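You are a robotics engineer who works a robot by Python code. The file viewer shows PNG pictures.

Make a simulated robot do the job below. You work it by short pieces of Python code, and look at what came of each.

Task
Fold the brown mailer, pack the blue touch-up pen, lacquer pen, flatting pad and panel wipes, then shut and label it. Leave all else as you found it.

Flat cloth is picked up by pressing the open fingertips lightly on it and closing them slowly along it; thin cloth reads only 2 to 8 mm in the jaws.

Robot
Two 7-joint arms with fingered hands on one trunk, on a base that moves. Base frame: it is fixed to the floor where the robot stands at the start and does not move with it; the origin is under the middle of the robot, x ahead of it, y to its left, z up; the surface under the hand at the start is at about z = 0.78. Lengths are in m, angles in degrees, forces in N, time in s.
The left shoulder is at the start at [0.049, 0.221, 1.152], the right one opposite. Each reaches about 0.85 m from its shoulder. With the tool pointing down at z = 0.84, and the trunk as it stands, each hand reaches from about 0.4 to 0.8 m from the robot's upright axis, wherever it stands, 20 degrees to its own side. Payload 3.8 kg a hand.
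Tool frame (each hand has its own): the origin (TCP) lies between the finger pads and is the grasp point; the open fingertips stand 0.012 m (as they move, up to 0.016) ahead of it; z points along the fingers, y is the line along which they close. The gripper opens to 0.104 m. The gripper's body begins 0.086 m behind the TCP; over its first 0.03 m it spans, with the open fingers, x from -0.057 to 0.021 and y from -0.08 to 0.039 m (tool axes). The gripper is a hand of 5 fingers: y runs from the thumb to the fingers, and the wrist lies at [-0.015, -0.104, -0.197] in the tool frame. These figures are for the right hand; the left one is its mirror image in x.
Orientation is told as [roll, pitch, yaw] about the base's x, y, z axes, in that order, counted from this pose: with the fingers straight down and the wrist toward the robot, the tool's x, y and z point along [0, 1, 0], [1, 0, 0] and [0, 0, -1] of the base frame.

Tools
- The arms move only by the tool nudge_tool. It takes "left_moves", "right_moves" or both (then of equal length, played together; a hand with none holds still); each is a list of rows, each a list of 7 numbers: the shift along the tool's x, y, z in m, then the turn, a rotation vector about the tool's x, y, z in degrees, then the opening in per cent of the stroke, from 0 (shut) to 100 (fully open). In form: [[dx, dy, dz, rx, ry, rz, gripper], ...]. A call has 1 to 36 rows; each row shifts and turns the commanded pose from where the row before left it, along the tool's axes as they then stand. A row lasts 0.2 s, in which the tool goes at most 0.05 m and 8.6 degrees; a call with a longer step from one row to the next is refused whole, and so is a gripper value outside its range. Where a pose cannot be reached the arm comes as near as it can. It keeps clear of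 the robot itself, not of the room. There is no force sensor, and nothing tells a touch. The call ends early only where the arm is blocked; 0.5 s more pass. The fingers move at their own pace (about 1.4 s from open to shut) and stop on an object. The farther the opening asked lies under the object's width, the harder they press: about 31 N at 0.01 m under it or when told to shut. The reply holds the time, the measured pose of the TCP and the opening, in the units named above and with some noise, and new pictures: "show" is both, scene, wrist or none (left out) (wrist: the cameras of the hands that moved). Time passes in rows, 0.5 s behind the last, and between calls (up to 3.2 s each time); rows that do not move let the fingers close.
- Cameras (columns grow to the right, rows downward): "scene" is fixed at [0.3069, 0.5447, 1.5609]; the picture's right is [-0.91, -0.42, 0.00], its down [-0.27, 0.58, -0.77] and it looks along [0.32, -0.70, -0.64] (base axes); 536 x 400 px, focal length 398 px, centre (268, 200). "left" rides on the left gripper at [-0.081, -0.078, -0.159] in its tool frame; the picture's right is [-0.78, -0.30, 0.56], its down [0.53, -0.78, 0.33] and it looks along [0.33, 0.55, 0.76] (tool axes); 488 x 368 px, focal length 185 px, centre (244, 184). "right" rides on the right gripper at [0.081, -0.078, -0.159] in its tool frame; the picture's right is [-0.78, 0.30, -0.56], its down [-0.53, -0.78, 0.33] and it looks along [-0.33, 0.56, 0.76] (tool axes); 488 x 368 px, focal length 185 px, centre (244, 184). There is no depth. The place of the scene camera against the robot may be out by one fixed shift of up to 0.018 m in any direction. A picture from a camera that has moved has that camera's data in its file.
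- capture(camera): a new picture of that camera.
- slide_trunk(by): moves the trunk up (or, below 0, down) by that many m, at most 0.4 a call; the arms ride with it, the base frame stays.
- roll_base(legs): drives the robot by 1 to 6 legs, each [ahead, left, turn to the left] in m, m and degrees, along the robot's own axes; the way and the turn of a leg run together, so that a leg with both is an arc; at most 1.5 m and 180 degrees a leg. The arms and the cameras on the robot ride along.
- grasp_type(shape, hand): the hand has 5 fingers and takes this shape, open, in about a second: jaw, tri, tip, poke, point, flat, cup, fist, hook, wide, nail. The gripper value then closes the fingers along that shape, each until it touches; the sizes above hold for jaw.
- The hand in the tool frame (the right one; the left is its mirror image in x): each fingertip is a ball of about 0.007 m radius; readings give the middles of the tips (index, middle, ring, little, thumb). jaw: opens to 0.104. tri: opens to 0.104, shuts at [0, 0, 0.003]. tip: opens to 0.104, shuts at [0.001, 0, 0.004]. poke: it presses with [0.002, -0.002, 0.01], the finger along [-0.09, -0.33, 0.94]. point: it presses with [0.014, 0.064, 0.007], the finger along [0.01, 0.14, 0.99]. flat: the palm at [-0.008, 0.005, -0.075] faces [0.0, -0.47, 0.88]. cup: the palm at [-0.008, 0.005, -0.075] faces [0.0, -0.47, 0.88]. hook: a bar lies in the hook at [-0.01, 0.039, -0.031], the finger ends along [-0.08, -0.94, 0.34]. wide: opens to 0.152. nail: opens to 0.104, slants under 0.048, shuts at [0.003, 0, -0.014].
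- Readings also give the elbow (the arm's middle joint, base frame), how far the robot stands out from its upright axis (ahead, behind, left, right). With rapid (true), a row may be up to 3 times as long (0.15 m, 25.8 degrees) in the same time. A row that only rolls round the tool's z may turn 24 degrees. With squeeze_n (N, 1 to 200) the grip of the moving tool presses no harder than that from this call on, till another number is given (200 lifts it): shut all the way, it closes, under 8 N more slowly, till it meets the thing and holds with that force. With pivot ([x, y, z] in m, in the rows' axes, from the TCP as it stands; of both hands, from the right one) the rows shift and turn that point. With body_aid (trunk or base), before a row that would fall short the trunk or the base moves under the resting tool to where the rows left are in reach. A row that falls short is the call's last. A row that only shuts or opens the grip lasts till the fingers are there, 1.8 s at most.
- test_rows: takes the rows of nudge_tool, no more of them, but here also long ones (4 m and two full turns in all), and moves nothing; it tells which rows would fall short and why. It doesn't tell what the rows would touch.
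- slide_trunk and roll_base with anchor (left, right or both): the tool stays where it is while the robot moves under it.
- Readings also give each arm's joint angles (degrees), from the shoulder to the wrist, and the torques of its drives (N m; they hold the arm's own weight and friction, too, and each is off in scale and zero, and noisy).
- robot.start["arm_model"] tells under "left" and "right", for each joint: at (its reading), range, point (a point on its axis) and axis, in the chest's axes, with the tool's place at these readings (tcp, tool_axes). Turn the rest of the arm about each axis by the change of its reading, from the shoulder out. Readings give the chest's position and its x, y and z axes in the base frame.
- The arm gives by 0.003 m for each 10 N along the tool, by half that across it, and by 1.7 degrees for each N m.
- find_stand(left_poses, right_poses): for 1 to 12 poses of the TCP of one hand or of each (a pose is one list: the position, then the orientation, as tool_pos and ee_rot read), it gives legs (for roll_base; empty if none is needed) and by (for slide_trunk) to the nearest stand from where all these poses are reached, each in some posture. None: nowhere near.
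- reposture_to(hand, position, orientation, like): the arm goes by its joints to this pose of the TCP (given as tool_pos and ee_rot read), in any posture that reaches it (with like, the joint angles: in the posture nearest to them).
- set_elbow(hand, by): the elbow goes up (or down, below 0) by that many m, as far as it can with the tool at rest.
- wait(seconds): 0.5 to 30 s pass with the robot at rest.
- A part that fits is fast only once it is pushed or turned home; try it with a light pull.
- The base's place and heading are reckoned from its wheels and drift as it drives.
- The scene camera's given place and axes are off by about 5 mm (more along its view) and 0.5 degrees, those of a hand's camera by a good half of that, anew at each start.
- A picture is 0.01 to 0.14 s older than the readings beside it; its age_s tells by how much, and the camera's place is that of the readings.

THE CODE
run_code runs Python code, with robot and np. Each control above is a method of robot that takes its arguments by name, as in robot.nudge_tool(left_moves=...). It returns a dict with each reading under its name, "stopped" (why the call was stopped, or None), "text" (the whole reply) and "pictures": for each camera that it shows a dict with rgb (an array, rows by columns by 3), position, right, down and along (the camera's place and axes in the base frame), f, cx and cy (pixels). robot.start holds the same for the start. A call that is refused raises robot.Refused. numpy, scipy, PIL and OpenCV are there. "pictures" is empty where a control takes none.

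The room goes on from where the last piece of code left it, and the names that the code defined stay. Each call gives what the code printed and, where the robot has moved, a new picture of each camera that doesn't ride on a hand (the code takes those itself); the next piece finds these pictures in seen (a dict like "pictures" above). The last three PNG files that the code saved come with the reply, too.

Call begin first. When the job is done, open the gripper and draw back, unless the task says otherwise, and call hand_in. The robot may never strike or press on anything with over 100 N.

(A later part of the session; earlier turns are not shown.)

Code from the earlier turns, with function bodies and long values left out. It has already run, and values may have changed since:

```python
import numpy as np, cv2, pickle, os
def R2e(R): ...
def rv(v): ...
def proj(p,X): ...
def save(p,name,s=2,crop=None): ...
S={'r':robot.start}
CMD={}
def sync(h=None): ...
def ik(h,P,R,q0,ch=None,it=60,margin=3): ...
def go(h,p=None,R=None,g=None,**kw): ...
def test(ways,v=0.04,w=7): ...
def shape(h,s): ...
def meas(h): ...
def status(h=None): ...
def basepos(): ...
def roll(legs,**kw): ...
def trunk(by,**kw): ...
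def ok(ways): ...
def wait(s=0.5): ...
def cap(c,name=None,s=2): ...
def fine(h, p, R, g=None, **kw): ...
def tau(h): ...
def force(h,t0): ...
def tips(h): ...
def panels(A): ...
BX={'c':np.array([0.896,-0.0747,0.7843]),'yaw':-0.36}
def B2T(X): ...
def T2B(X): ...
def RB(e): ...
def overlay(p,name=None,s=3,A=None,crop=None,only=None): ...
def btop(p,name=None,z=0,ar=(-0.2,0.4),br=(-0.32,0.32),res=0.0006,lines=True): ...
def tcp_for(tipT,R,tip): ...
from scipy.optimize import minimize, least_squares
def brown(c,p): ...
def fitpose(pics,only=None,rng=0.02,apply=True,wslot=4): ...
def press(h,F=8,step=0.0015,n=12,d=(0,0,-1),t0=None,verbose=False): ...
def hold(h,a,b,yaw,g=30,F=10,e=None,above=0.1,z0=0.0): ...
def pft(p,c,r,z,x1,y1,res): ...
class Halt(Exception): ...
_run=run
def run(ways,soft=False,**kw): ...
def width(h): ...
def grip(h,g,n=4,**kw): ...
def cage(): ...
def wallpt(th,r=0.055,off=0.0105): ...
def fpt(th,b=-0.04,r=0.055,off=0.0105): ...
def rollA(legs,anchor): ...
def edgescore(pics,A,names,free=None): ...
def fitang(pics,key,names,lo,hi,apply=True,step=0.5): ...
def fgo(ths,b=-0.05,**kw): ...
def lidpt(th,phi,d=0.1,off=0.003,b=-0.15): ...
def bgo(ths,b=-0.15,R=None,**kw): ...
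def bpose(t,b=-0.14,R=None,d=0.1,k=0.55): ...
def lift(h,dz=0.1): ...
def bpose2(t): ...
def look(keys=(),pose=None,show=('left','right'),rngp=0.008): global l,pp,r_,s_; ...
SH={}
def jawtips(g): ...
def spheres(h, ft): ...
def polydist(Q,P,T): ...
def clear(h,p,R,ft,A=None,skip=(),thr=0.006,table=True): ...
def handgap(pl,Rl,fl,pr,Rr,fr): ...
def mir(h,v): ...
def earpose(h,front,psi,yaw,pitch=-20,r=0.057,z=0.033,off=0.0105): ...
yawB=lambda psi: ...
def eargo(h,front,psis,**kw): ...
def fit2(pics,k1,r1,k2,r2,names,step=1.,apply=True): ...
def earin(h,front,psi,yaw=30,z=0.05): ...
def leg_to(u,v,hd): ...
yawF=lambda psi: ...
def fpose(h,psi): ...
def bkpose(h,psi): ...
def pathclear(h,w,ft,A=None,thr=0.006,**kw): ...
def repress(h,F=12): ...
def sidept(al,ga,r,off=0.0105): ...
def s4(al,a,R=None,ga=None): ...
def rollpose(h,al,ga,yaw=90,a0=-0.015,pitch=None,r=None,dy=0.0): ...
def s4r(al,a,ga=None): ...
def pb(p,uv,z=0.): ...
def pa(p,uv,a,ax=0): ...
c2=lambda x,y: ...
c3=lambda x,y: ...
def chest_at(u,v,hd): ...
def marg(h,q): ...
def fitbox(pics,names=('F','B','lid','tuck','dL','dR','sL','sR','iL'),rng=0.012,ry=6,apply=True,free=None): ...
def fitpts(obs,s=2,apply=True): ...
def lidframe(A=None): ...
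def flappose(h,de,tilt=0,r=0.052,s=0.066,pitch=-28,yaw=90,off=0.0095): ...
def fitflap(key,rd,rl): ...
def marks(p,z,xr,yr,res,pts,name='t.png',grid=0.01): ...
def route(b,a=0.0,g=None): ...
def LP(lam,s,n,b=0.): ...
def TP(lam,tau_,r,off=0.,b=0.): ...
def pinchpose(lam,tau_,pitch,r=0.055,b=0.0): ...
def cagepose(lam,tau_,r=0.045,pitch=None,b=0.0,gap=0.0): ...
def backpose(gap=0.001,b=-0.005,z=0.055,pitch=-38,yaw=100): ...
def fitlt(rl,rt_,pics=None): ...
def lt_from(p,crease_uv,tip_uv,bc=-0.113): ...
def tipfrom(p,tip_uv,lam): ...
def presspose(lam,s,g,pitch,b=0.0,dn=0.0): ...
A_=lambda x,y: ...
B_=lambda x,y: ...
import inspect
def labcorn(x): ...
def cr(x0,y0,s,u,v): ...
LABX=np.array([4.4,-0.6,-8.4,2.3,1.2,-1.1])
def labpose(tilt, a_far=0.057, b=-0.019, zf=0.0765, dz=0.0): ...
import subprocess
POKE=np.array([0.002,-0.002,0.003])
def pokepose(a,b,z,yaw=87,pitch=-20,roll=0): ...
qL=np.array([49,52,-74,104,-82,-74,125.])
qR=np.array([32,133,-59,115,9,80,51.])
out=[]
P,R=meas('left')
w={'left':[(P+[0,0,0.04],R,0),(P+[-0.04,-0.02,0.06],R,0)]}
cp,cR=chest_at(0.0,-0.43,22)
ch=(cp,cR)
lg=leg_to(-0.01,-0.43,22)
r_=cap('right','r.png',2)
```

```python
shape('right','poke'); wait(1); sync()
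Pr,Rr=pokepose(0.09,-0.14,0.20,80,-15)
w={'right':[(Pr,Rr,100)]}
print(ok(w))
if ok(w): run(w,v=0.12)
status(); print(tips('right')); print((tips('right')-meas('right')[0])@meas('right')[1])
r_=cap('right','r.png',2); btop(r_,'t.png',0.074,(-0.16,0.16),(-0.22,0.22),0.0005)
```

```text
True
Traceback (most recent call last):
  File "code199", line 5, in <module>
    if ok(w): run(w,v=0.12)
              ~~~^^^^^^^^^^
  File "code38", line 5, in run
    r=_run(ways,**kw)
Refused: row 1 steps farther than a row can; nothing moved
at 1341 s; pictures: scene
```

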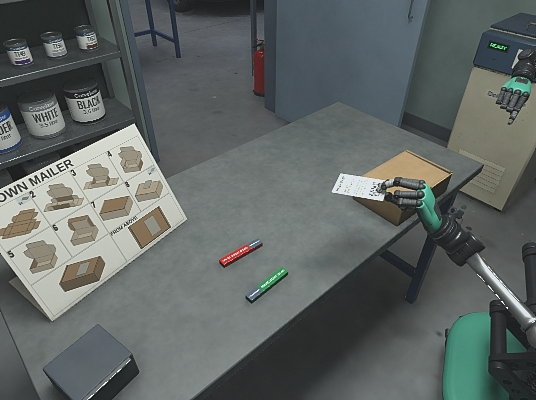

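```python
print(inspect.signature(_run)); 
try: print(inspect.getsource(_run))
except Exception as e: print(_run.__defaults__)
print(subprocess.run("grep -n -A14 'def mkrows\\|def rows\\|def run\\|def fine\\|def press' lib*.py | head -120",shell=True,capture_output=True,text=True).stdout)
run(w,v=0.03)
status(); print(tips('right')); print((tips('right')-meas('right')[0])@meas('right')[1])
r_=cap('right','r.png',2); btop(r_,'t.png',0.074,(-0.16,0.16),(-0.22,0.22),0.0005)
```

```text
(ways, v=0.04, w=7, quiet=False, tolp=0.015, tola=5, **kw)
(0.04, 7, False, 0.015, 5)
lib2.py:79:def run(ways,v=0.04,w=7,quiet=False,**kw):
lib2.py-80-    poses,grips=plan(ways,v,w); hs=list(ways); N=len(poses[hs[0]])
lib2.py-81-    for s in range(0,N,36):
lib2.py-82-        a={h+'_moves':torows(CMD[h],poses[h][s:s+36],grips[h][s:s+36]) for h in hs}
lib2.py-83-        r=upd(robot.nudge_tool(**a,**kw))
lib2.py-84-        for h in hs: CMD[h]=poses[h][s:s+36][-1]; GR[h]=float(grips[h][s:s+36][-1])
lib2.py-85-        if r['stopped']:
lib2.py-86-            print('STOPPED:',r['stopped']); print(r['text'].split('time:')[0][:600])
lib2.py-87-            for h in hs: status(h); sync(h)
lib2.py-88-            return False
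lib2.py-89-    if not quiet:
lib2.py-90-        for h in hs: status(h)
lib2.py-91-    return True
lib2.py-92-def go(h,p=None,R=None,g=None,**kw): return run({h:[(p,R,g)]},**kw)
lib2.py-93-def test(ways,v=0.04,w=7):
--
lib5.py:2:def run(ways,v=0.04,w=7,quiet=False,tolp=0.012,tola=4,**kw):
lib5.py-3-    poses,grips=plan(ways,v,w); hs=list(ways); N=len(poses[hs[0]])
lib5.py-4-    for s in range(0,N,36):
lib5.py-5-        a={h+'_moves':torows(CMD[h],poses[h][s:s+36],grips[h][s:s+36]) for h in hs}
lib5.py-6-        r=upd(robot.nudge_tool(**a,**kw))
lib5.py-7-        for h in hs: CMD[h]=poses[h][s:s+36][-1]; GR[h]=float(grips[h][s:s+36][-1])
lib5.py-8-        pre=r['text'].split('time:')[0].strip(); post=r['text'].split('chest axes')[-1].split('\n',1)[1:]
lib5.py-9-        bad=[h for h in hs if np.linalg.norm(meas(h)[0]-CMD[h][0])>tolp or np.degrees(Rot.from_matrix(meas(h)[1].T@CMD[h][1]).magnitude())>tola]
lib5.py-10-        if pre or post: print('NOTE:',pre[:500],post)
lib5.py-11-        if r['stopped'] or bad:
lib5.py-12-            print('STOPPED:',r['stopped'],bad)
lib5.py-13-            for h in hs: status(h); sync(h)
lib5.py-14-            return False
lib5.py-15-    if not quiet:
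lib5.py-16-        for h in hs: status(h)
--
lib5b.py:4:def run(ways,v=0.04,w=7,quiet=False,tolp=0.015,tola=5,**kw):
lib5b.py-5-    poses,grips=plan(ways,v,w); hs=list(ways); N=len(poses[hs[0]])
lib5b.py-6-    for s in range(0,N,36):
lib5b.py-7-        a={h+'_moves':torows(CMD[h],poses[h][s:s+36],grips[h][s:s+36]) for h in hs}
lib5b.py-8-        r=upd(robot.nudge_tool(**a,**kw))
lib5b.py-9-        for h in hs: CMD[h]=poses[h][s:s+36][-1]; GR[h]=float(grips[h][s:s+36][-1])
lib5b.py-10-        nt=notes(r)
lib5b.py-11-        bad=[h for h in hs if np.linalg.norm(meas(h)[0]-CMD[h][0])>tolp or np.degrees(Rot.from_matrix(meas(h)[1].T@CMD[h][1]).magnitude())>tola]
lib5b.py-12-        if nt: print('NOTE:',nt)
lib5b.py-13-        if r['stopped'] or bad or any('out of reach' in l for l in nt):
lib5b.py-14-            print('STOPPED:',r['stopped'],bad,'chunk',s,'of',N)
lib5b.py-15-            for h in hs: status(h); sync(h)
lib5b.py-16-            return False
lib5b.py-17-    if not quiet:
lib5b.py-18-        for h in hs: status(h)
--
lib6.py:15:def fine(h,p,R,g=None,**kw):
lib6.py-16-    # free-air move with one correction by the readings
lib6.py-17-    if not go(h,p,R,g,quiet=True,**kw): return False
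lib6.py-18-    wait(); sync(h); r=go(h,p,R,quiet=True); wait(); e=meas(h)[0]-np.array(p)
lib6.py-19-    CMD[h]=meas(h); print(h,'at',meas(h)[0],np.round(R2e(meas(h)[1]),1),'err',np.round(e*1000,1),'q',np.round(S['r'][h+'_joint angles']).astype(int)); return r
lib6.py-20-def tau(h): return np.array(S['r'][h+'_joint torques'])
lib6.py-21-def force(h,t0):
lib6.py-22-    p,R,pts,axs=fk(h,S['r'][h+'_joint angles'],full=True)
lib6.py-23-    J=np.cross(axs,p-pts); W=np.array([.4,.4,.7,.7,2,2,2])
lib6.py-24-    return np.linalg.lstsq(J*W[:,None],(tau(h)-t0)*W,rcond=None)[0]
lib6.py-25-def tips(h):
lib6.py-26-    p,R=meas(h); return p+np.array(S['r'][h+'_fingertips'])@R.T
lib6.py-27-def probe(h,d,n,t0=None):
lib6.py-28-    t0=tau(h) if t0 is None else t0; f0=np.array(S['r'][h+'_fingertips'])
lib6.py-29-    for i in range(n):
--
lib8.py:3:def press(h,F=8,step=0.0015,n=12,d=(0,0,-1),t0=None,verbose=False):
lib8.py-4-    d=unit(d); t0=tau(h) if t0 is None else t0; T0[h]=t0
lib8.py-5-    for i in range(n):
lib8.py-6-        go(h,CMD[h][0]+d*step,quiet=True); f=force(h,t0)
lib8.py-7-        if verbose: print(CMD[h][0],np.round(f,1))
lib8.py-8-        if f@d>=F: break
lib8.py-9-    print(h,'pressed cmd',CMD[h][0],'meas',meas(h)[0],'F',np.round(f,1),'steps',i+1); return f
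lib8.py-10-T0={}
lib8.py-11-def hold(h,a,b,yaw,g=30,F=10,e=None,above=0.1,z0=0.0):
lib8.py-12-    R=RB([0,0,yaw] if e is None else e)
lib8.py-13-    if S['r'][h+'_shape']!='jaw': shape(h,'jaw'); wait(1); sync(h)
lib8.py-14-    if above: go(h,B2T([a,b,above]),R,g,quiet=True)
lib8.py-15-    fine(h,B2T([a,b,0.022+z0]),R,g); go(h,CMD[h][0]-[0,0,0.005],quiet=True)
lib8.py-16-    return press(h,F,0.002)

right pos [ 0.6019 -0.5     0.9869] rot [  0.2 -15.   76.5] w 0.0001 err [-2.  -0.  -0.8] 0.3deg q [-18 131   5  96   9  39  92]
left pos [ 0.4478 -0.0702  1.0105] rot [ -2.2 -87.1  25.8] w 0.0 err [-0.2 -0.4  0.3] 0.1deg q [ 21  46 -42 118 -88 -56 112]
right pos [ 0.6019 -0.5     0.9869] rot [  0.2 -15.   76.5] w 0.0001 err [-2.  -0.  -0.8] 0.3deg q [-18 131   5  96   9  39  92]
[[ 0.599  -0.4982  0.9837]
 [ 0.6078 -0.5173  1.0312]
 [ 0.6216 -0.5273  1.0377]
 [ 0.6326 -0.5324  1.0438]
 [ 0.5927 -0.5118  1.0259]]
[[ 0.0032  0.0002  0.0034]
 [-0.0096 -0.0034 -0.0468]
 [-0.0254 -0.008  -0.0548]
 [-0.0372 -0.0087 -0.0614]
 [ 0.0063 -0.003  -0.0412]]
at 1343 s; pictures: scene, r.png, t.png
```

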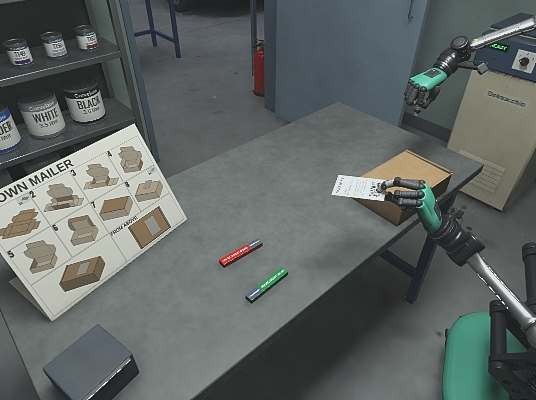

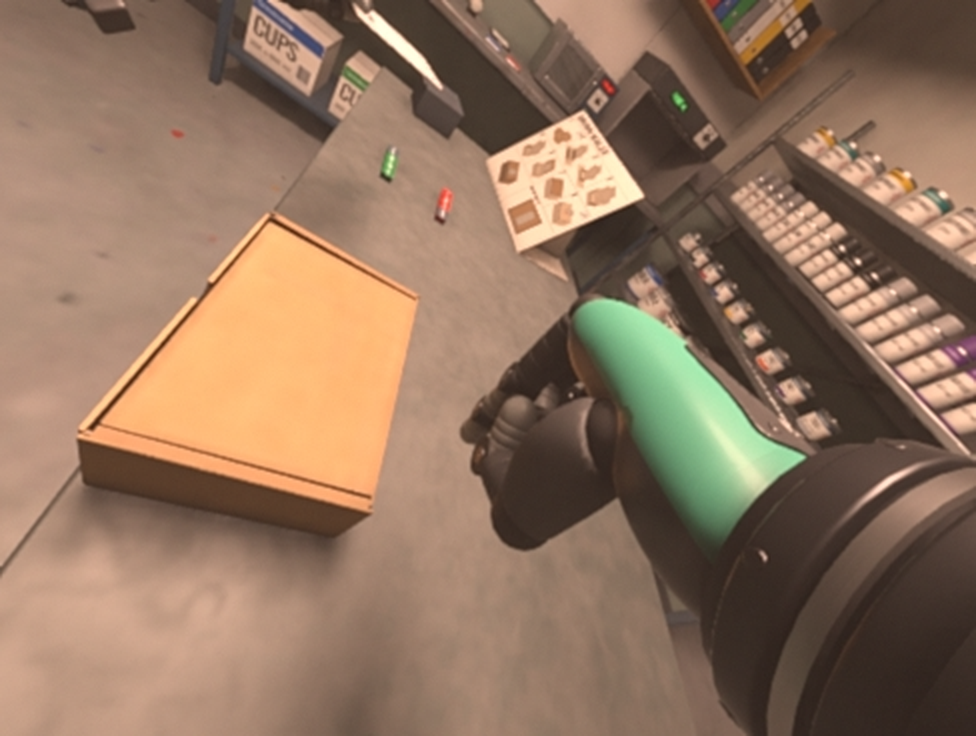

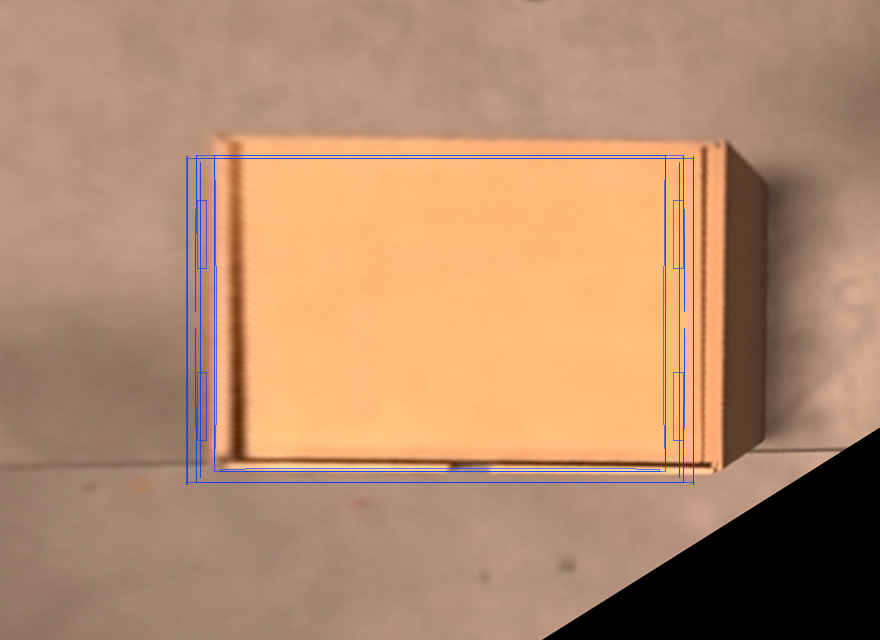

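```python
A_,B_=0.0825,0.128
obs=[(r_,(272,212),[-A_,B_,0.075]),(r_,(419,294),[A_,B_,0.075]),(r_,(373,512),[A_,-B_,0.075]),(r_,(79,433),[-A_,-B_,0.075]),(r_,(84,485),[-A_,-B_,-0.002]),(r_,(333,536),[A_,-B_,-0.002])]
fitpts(obs)
btop(r_,'t.png',0.075,(-0.13,0.13),(-0.18,0.18),0.0004)
P,R=labpose(21,dz=0.05)
Pm,Rm=meas('left')
w={'left':[((P+Pm)/2+[0,0,0.02],RB([0,-80,5]),0),(P,R,0)]}
print(ok(w)); print(test(w) if 'test' in globals() else '')
```

```text
[  8.1 -12.7  -0.5] [ 0.8 -1.6  0.6 -0.1  0.3 -0.7 -0.4  0.6 -0.4 -0.4  0.7  0.8] {'c': array([ 0.5289, -0.3679,  0.7843]), 'yaw': np.float64(-4.196888550820842)}
True
every row is in reach
left fingertips at the last pose, as now bent (base frame): [[0.301, -0.555, 0.954], [0.308, -0.539, 0.954], [0.256, -0.493, 0.968], [0.256, -0.48, 0.968], [0.301, -0.545, 0.944]]
at 1343 s; pictures: scene, t.png
```

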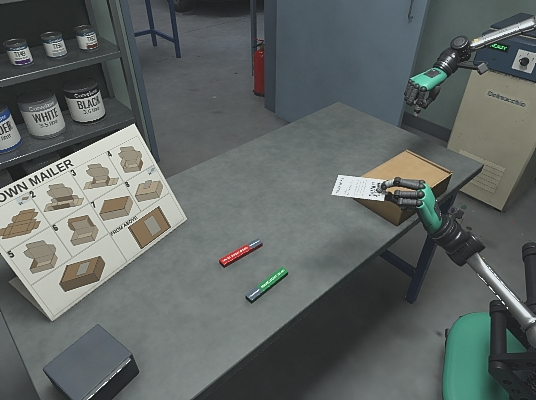

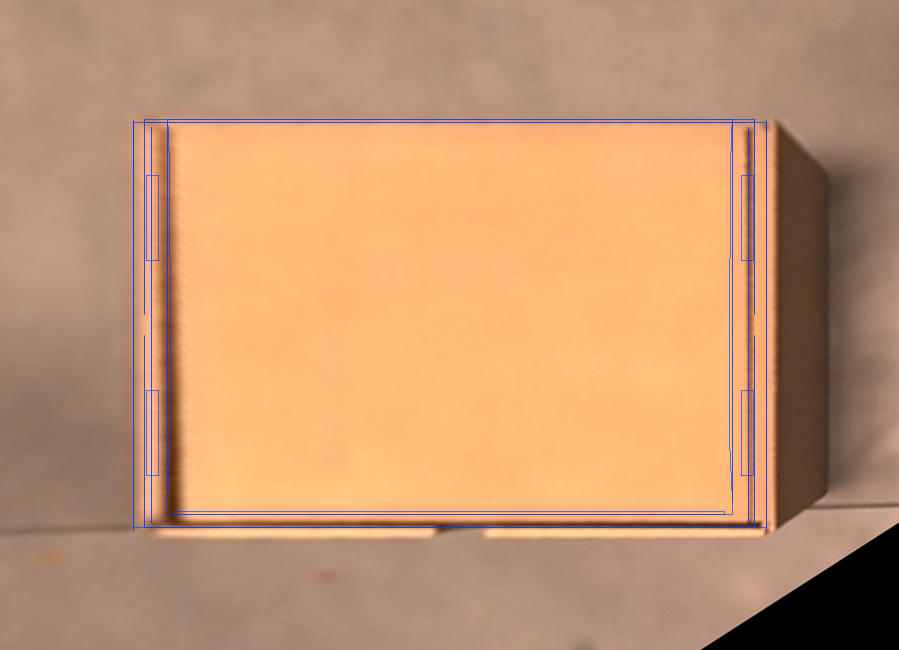

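```python
BX['c']=B2T([-0.001,-0.002,0])
P,R=labpose(21,dz=0.045)
w={'left':[((P+Pm)/2+[0,0,0.02],RB([0,-80,5]),0),(P,R,0)]}
run(w,v=0.015,w=2.5); fine('left',P,R,0)
l=cap('left','l.png',2); r_=cap('right','r.png',2); T_l=meas('left')
```

```text
left pos [ 0.4847 -0.3918  0.9441] rot [  1.6 -71.2  -7.2] w 0.0 err [-0.  -1.5 -0.4] 0.1deg q [ 27  16 -64 111 -79 -40  90]
left at [ 0.4841 -0.3885  0.9447] [  1.6 -71.2  -7.2] err [-0.6  1.8  0.2] q [ 27  16 -64 111 -79 -40  90]
at 1350 s; pictures: scene, l.png, r.png
```

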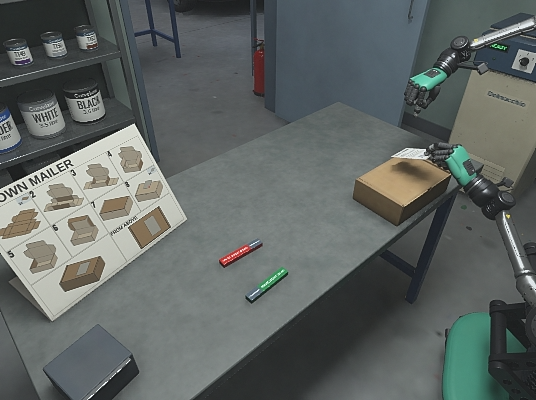

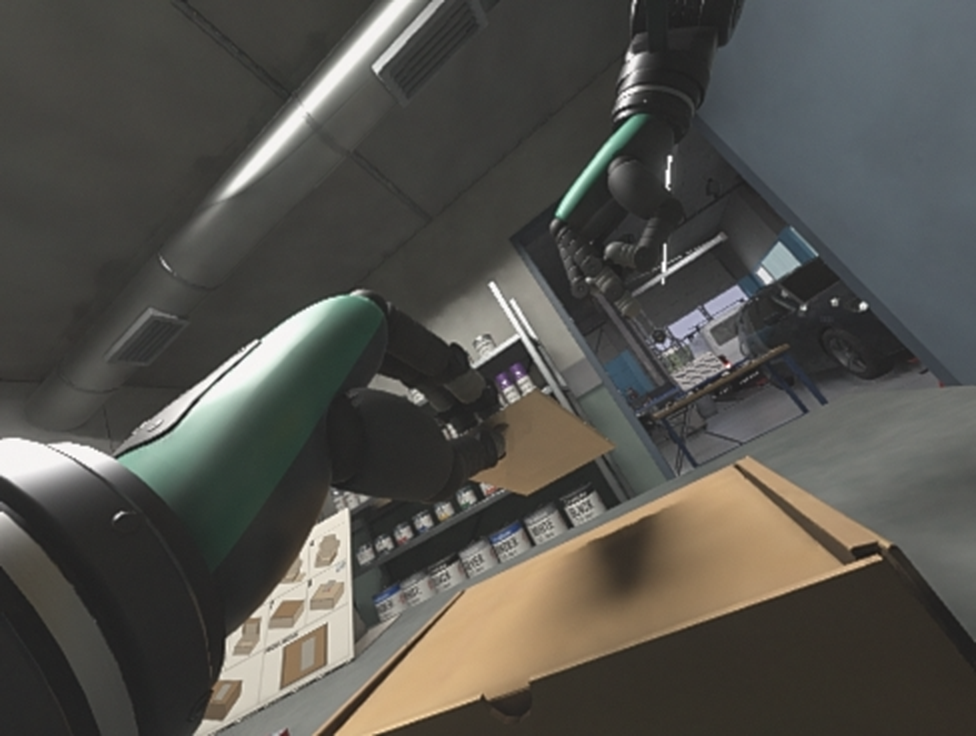

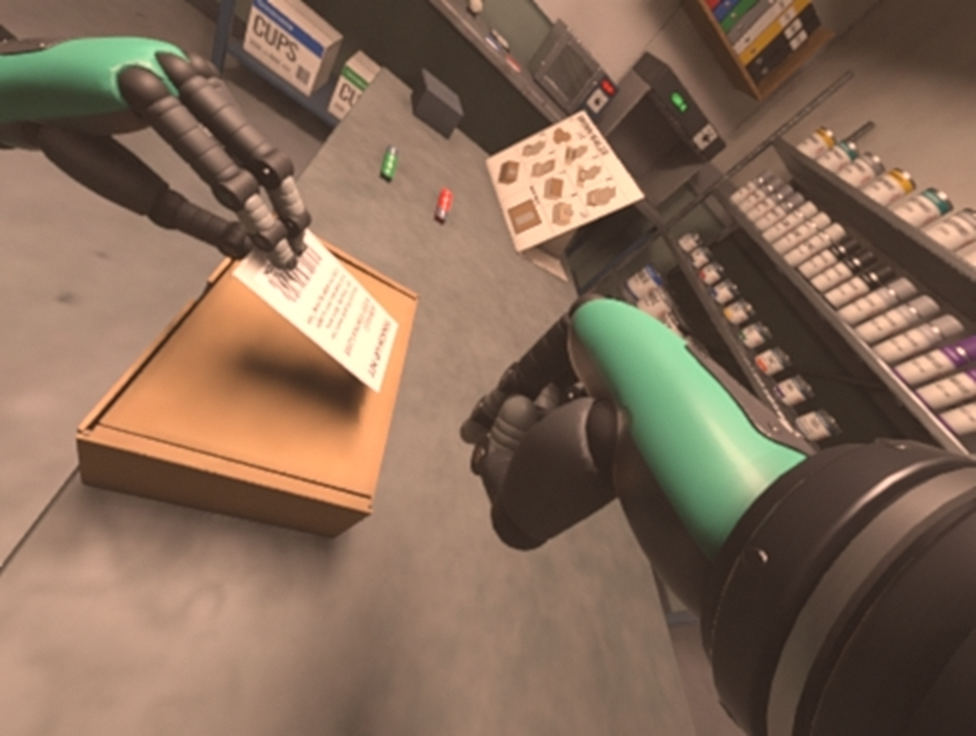

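```python
save(l,'l.png',10,crop=(220,180,320,260)); save(r_,'r.png',9,crop=(105,100,215,205))
```

```text
at 1350 s; pictures: l.png, r.png
```

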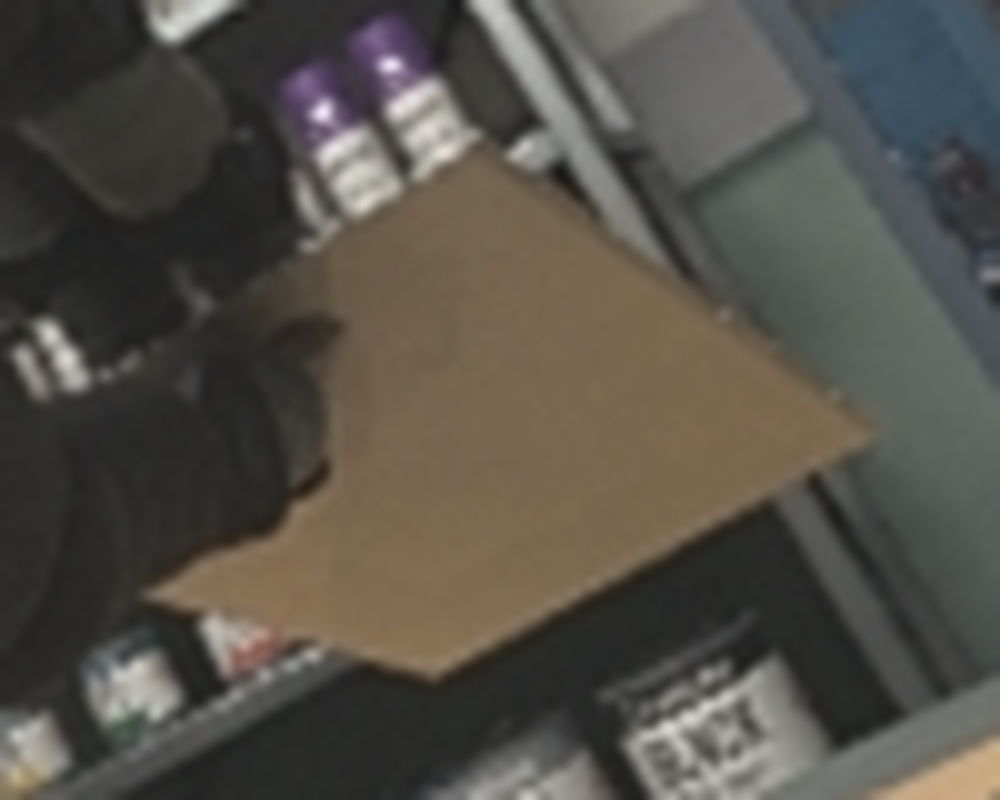

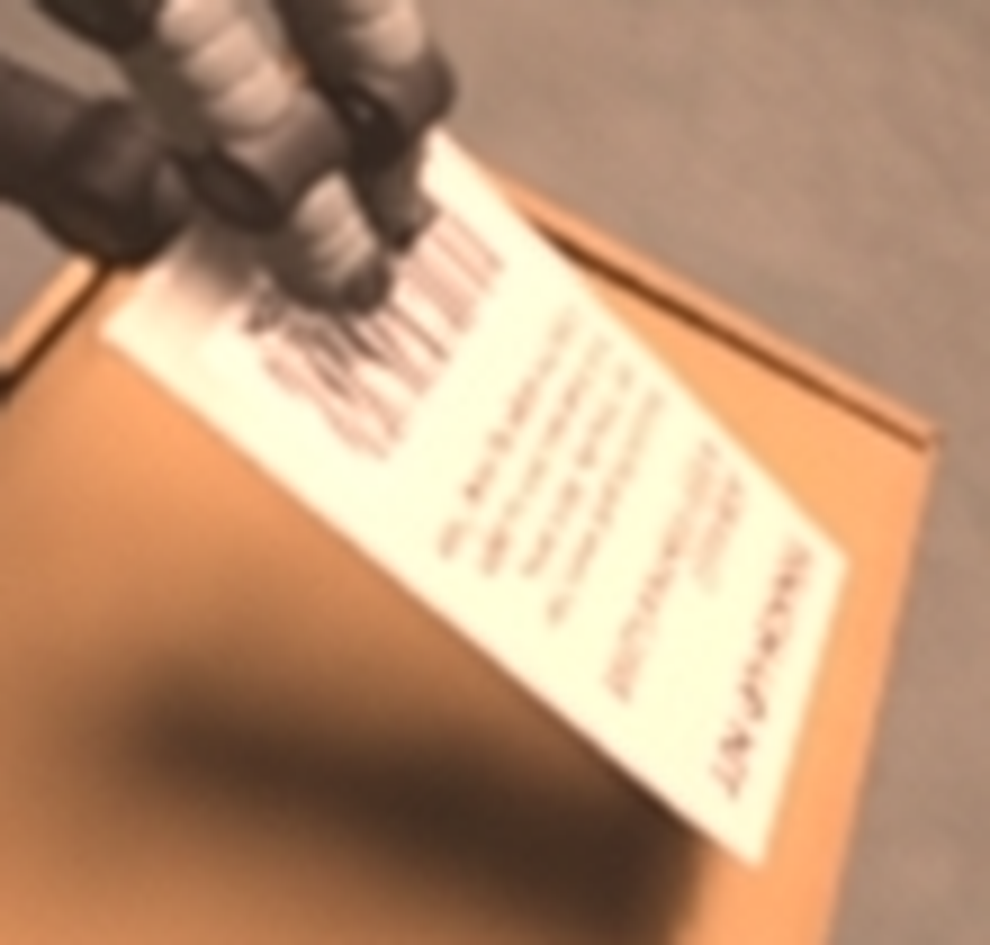

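```python
def fitlab(obs,T,x0):
    def rs(x):
        C=T[0]+labcorn(x)@T[1].T
        return np.concatenate([proj(p,C[i])-uv for p,i,uv in obs]+[[x[1]*0.5]])
    q=least_squares(rs,x0); print(np.round(q.x,1),np.round(q.fun,1)); return q.x
obsL=[(l,0,cr(220,180,10,484,140)),(l,1,cr(220,180,10,880,432)),(l,2,cr(220,180,10,433,683)),
      (r_,0,cr(105,100,9,98,330)),(r_,1,cr(105,100,9,760,868)),(r_,2,cr(105,100,9,849,566)),(r_,3,cr(105,100,9,425,115))]
LABX=fitlab(obsL,T_l,LABX)
print(np.round([T2B(c) for c in T_l[0]+labcorn(LABX)@T_l[1].T],4))
btop(l,'t.png',0.075,(-0.13,0.13),(-0.18,0.18),0.0004)
overlay(l,'l.png',2)
print(proj(l,B2T([0.0825,-0.128,0.075]))*2,proj(l,B2T([-0.0825,-0.128,0.075]))*2,proj(l,B2T([0.0825,0.128,0.075]))*2,proj(l,B2T([-0.0825,0,0.075]))*2)
```

```text
[ 2.1 -0.8 -7.4  3.9 -1.4 -0.6] [-1.3  1.5  1.5 -0.2  1.3 -0.8  3.3  1.3  0.6  1.9  1.3  1.5 -4.6 -5.5 -0.4]
[[-0.0511 -0.0577  0.1624]
 [ 0.054  -0.0629  0.1185]
 [ 0.0575  0.0135  0.1178]
 [-0.0476  0.0187  0.1617]]
[747.4273 452.9298] [893.1752 534.3116] [455.6282 591.7784] [499.7102 677.8185]
at 1350 s; pictures: t.png, l.png
```

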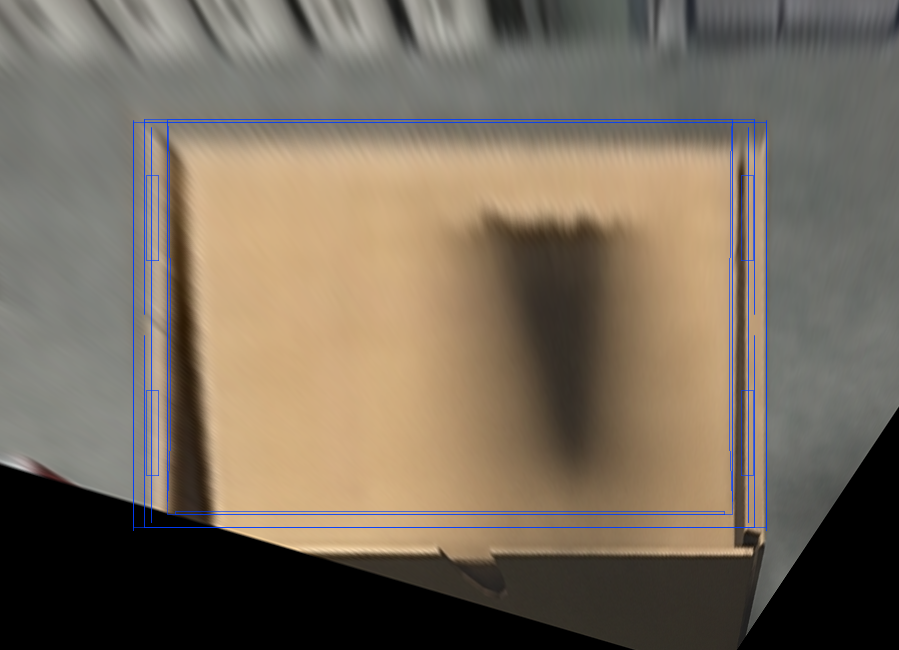

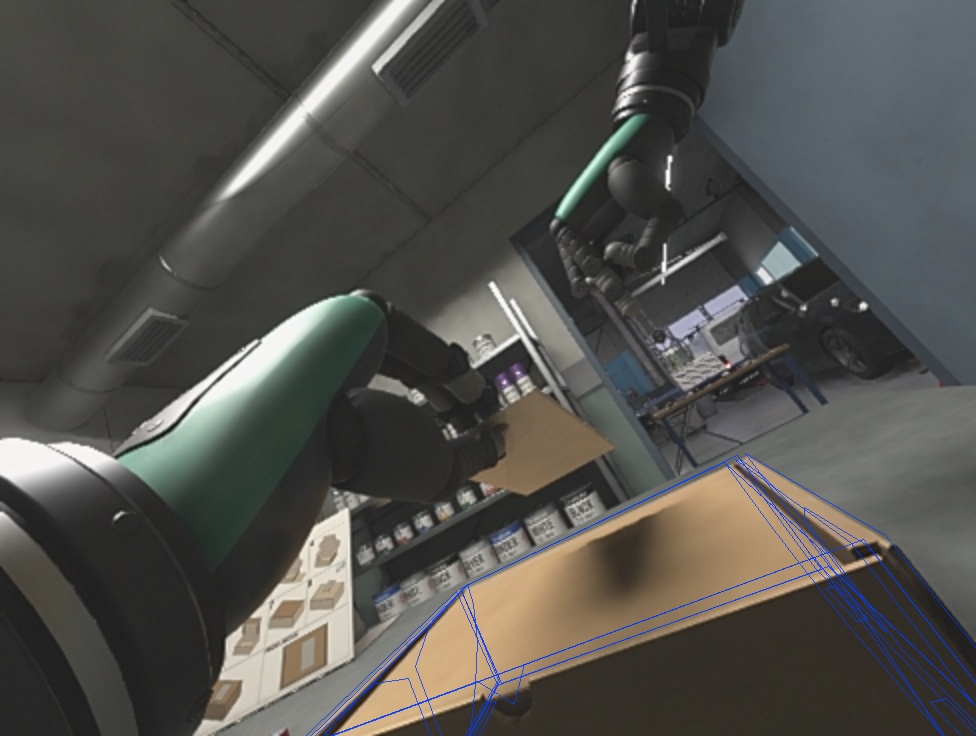

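```python
LABX=fitlab(obsL[:-1],T_l,LABX)
print(np.round([T2B(c) for c in T_l[0]+labcorn(LABX)@T_l[1].T],4))
def ray(p,u,v):
    d=np.array(p['along'])+np.array(p['right'])*(u-p['cx'])/p['f']+np.array(p['down'])*(v-p['cy'])/p['f']; return np.array(p['position']),d/np.linalg.norm(d)
for xt in (0.0,-0.02):
  print('x',xt)
  for uv in [(238,258),(200,238),(150,215),(110,198),(70,178),(42,150)]:
    o,d=ray(r_,uv[0]/2,uv[1]/2); o=(o-T_l[0])@T_l[1]; d=d@T_l[1]; X=o+d*(xt-o[0])/d[0]; print(np.round(X*1000))
print((tips('left')-T_l[0])@T_l[1])
save(r_,'r.png',6,crop=(0,10,165,150))
```

```text
[  0.3  -1.3 -10.6   3.7   0.   -1.2] [-0.7 -0.1  0.2 -0.3 -0.4 -0.3  0.4  0.8 -0.3  0.5 -0.5 -0.3 -0.6]
[[-0.0533 -0.0595  0.163 ]
 [ 0.052  -0.0619  0.1194]
 [ 0.0534  0.0146  0.1186]
 [-0.0519  0.017   0.1623]]
x 0.0
[  0. -27. -12.]
[  0. -33. -32.]
[  0. -44. -55.]
[  0. -52. -72.]
[  0. -58. -89.]
[   0.  -53. -102.]
x -0.02
[-20.  -6. -13.]
[-20. -12. -31.]
[-20. -22. -52.]
[-20. -29. -68.]
[-20. -35. -82.]
[-20. -30. -94.]
[[-0.0082  0.0052  0.0026]
 [ 0.0091  0.0046  0.0025]
 [ 0.0254 -0.0038 -0.0664]
 [ 0.0366 -0.006  -0.0707]
 [ 0.0003 -0.0054  0.0014]]
at 1350 s; pictures: r.png
```

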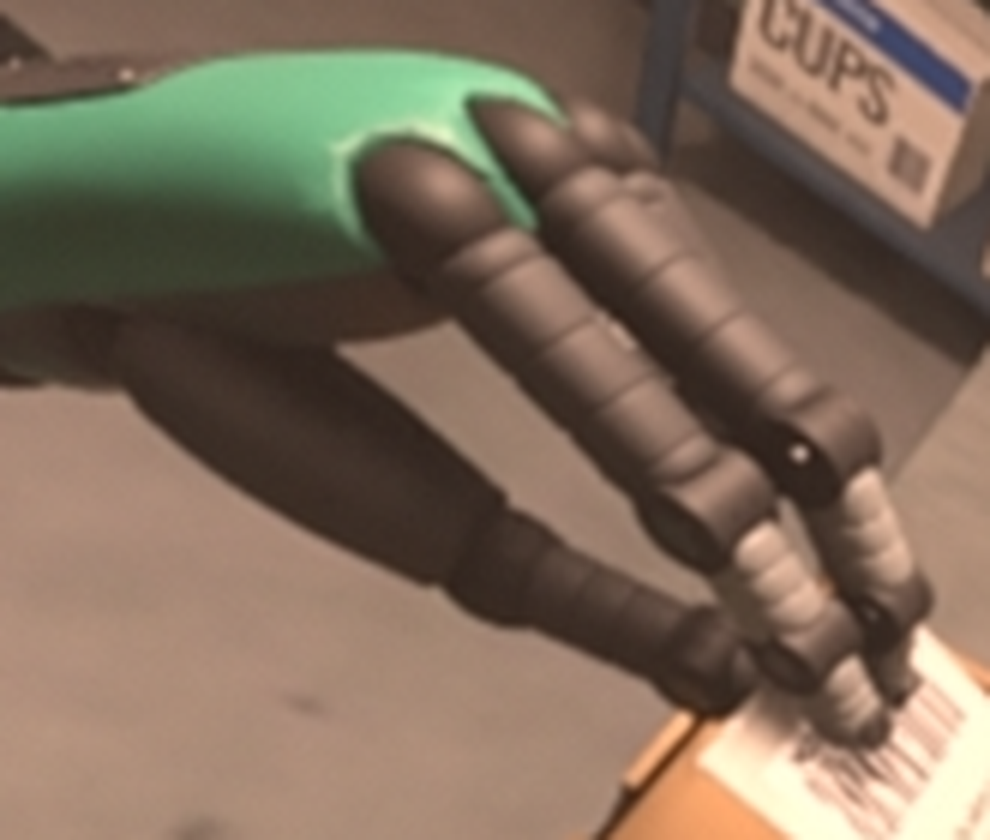

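```python
P,R=labpose(19.5,zf=0.078); print(T2B(P),R2e(R))
Pr,Rr=pokepose(0.055,-0.035,0.14,80,-15)
print(ok({'left':[(P,R,0)]}),ok({'right':[(Pr,Rr,100)]}))
go('left',P,R,0,v=0.006,w=1.5); 
go('right',Pr,Rr,100,v=0.015)
wait(); status()
l=cap('left','l.png',2); r_=cap('right','r.png',2); T_l=meas('left')
print(np.round([T2B(c) for c in T_l[0]+labcorn(LABX)@T_l[1].T],4))
btop(r_,'t.png',0.074,(-0.13,0.13),(-0.18,0.18),0.0004)
```

```text
[-0.0399 -0.0194  0.1144] [  4.0245 -74.1733  -8.4563]
True True
left pos [ 0.4865 -0.3873  0.8991] rot [  4.7 -73.8  -9.1] w 0.0 err [-0.1 -1.1  0.4] 0.4deg q [ 27  16 -68 102 -94 -44 106]
right pos [ 0.5805 -0.4066  0.9259] rot [  0.2 -14.7  76.1] w 0.0001 err [-1.8  1.5 -1.8] 0.5deg q [-34 135  19 101  14  23  89]
left pos [ 0.4866 -0.3881  0.9003] rot [  4.6 -74.2  -9.1] w 0.0 err [ 0.  -2.   1.6] 0.2deg q [ 28  16 -68 102 -94 -44 107]
right pos [ 0.5816 -0.4071  0.9257] rot [  0.2 -14.8  76. ] w 0.0001 err [-0.7  1.  -2. ] 0.4deg q [-34 135  19 101  14  23  89]
[[-0.0503 -0.0592  0.1176]
 [ 0.0571 -0.0592  0.0796]
 [ 0.0573  0.0173  0.0798]
 [-0.0502  0.0173  0.1178]]
at 1355 s; pictures: scene, l.png, r.png, t.png
```

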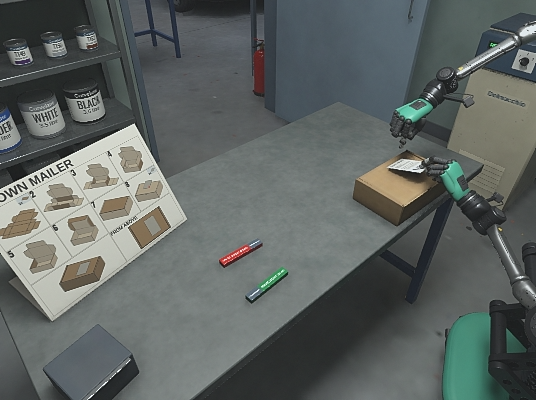

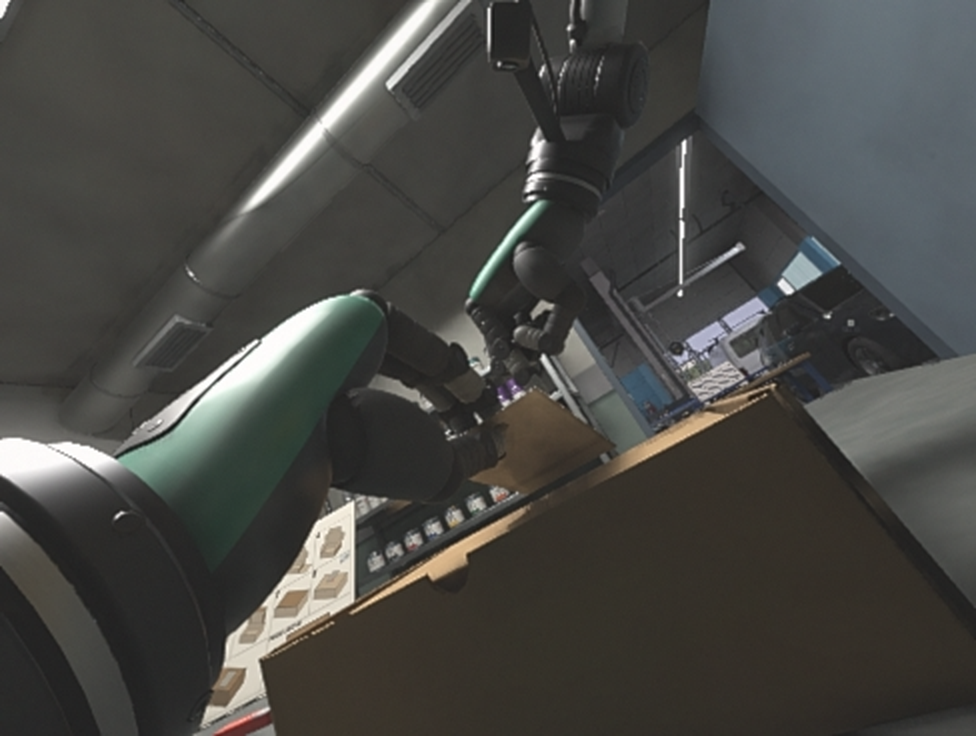

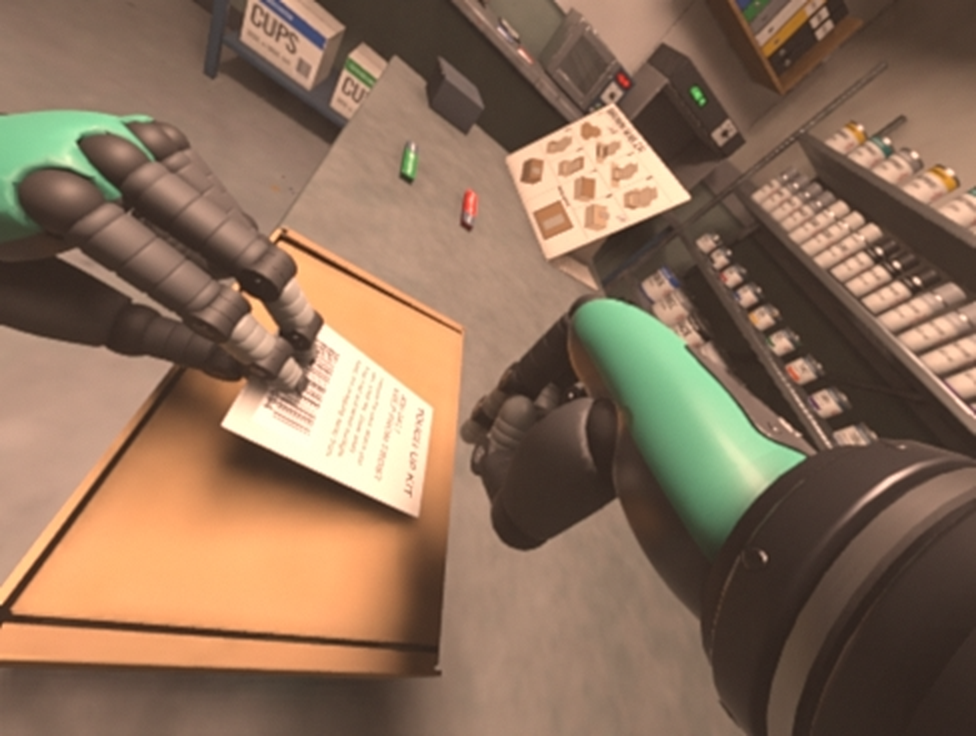

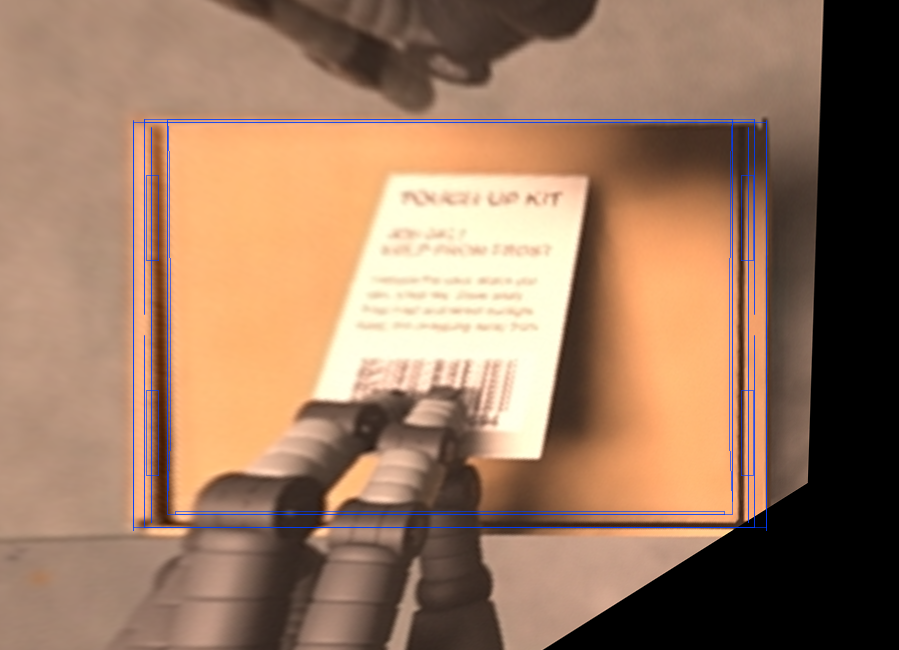

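```python
save(l,'a.png',8,crop=(220,180,340,280))
Pc=CMD['left'][0].copy()
go('left',Pc+[0,0.0005,-0.006],None,0,v=0.002); wait(); status('left')
l=cap('left'); r_=cap('right'); T_l=meas('left')
print(np.round([T2B(c) for c in T_l[0]+labcorn(LABX)@T_l[1].T],4))
save(l,'l.png',8,crop=(220,180,340,280))
btop(r_,'t.png',0.073,(-0.13,0.13),(-0.18,0.18),0.0004)
```

```text
left pos [ 0.4862 -0.3865  0.895 ] rot [  4.7 -74.3  -9.2] w 0.0 err [-0.3 -0.9  2.3] 0.2deg q [ 28  16 -68 101 -95 -44 108]
left pos [ 0.4865 -0.3866  0.8947] rot [  4.7 -74.3  -9.2] w 0.0 err [-0.1 -0.9  2. ] 0.2deg q [ 28  16 -68 101 -95 -44 108]
[[-0.0506 -0.0576  0.1119]
 [ 0.057  -0.0577  0.0742]
 [ 0.0571  0.0188  0.0744]
 [-0.0505  0.0189  0.1122]]
at 1357 s; pictures: scene, a.png, l.png, t.png
```

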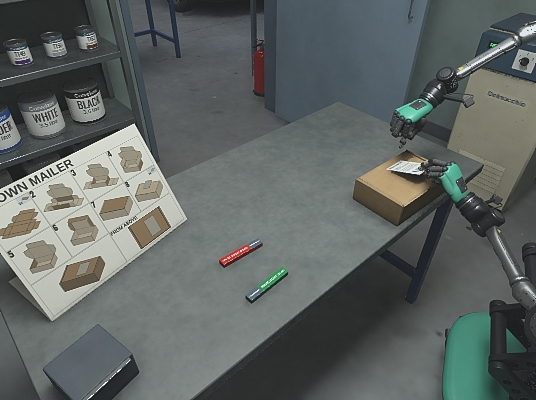

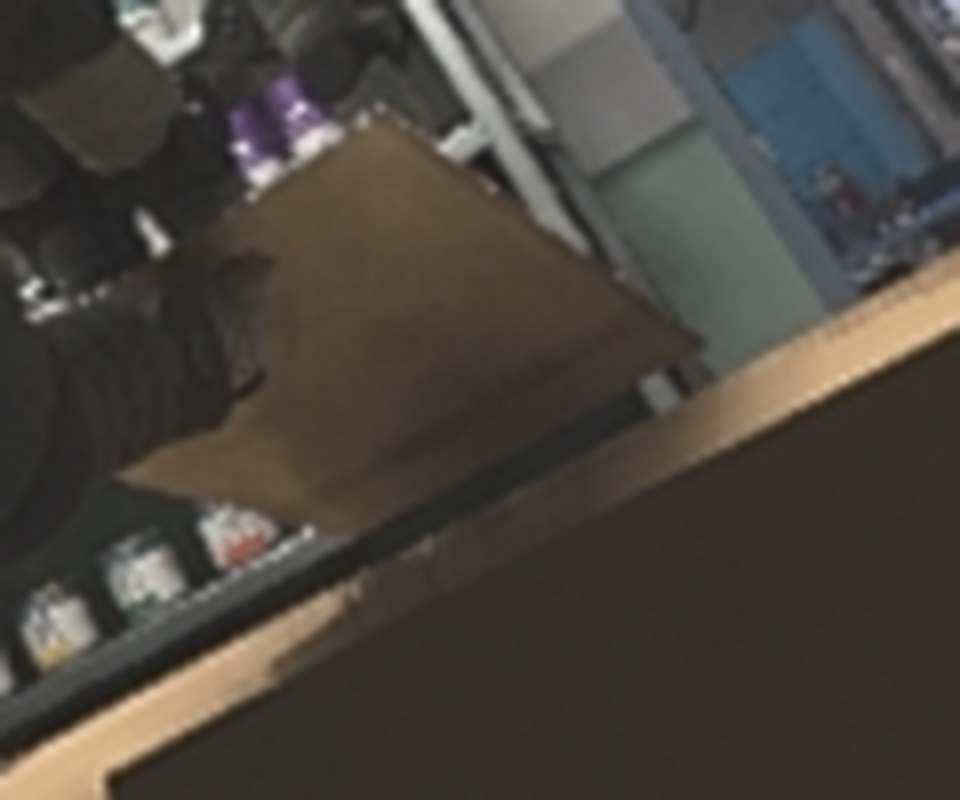

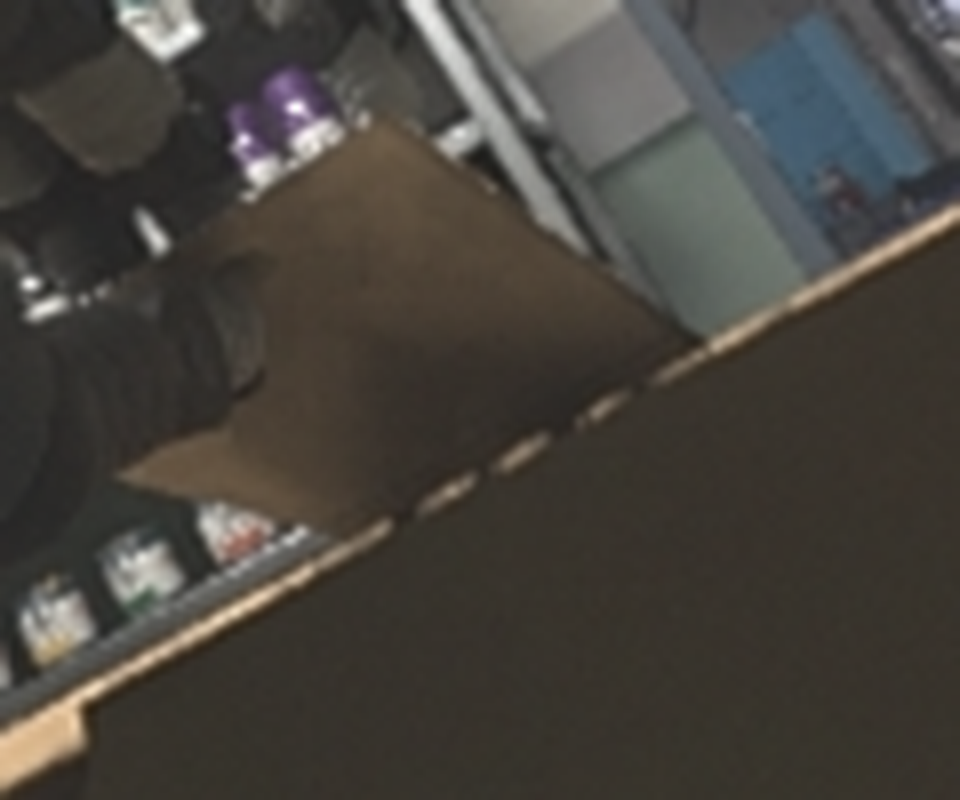

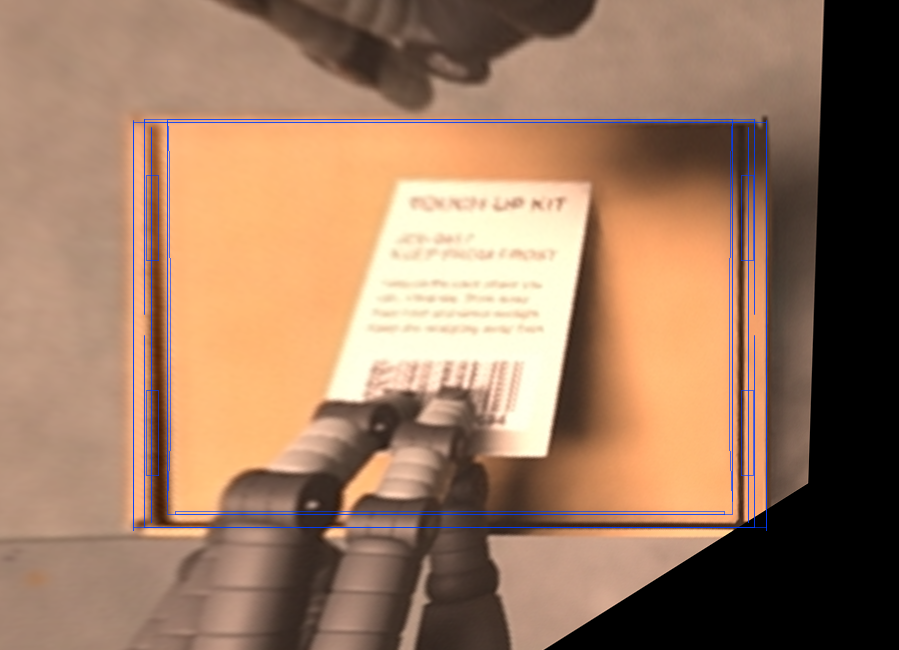

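```python
go('left',CMD['left'][0]+[0,0,-0.0015],None,0,v=0.002)
POKE=np.array([0.003,0.0002,0.0034])
Pr,Rr=pokepose(0.051,-0.018,0.096,80,-15)
go('right',Pr+[0,0,0.015],Rr,100,v=0.012,quiet=True); fine('right',Pr,Rr,100,v=0.006)
print(T2B(tips('right')[0]))
t0=tau('right'); f0=np.array(S['r']['right_fingertips'])[0]
r_=cap('right','r.png',2)
for i in range(5):
    go('right',CMD['right'][0]+[0,0,-0.002],quiet=True)
    print(np.round(T2B(CMD['right'][0]+CMD['right'][1]@POKE),4),np.round(T2B(tips('right')[0]),4),np.round(force('right',t0),1),np.round((np.array(S['r']['right_fingertips'])[0]-f0)*1000,1))
r_=cap('right'); save(r_,'a.png',6,crop=(130,150,290,290)); l=cap('left'); save(l,'l.png',8,crop=(220,160,340,270))
```

```text
left pos [ 0.4875 -0.3861  0.892 ] rot [  4.7 -74.2  -9.1] w 0.0 err [ 0.9 -0.5  0.8] 0.2deg q [ 28  16 -68 101 -96 -44 108]
right at [ 0.5799 -0.3924  0.8836] [ -0.4 -15.   75.8] err [-0.   0.8  0.1] q [-44 134  25 100  15  18  85]
[ 0.0507 -0.0171  0.096 ]
[ 0.0509 -0.0172  0.094 ] [ 0.0499 -0.0184  0.0944] [ 0.4  0.4 -0. ] [0. 0. 0.]
[ 0.0509 -0.0172  0.092 ] [ 0.0503 -0.017   0.0919] [0.1 0.4 0.1] [0. 0. 0.]
[ 0.0509 -0.0172  0.09  ] [ 0.052  -0.0166  0.0892] [-0.3  0.6 -0. ] [0. 0. 0.]
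[ 0.0509 -0.0172  0.088 ] [ 0.0507 -0.0164  0.0887] [ 0.3  0.9 -0.4] [0. 0. 0.]
[ 0.0509 -0.0172  0.086 ] [ 0.0513 -0.016   0.0866] [ 0.2  1.8 -0.9] [0. 0. 0.]
at 1363 s; pictures: scene, r.png, a.png, l.png
```

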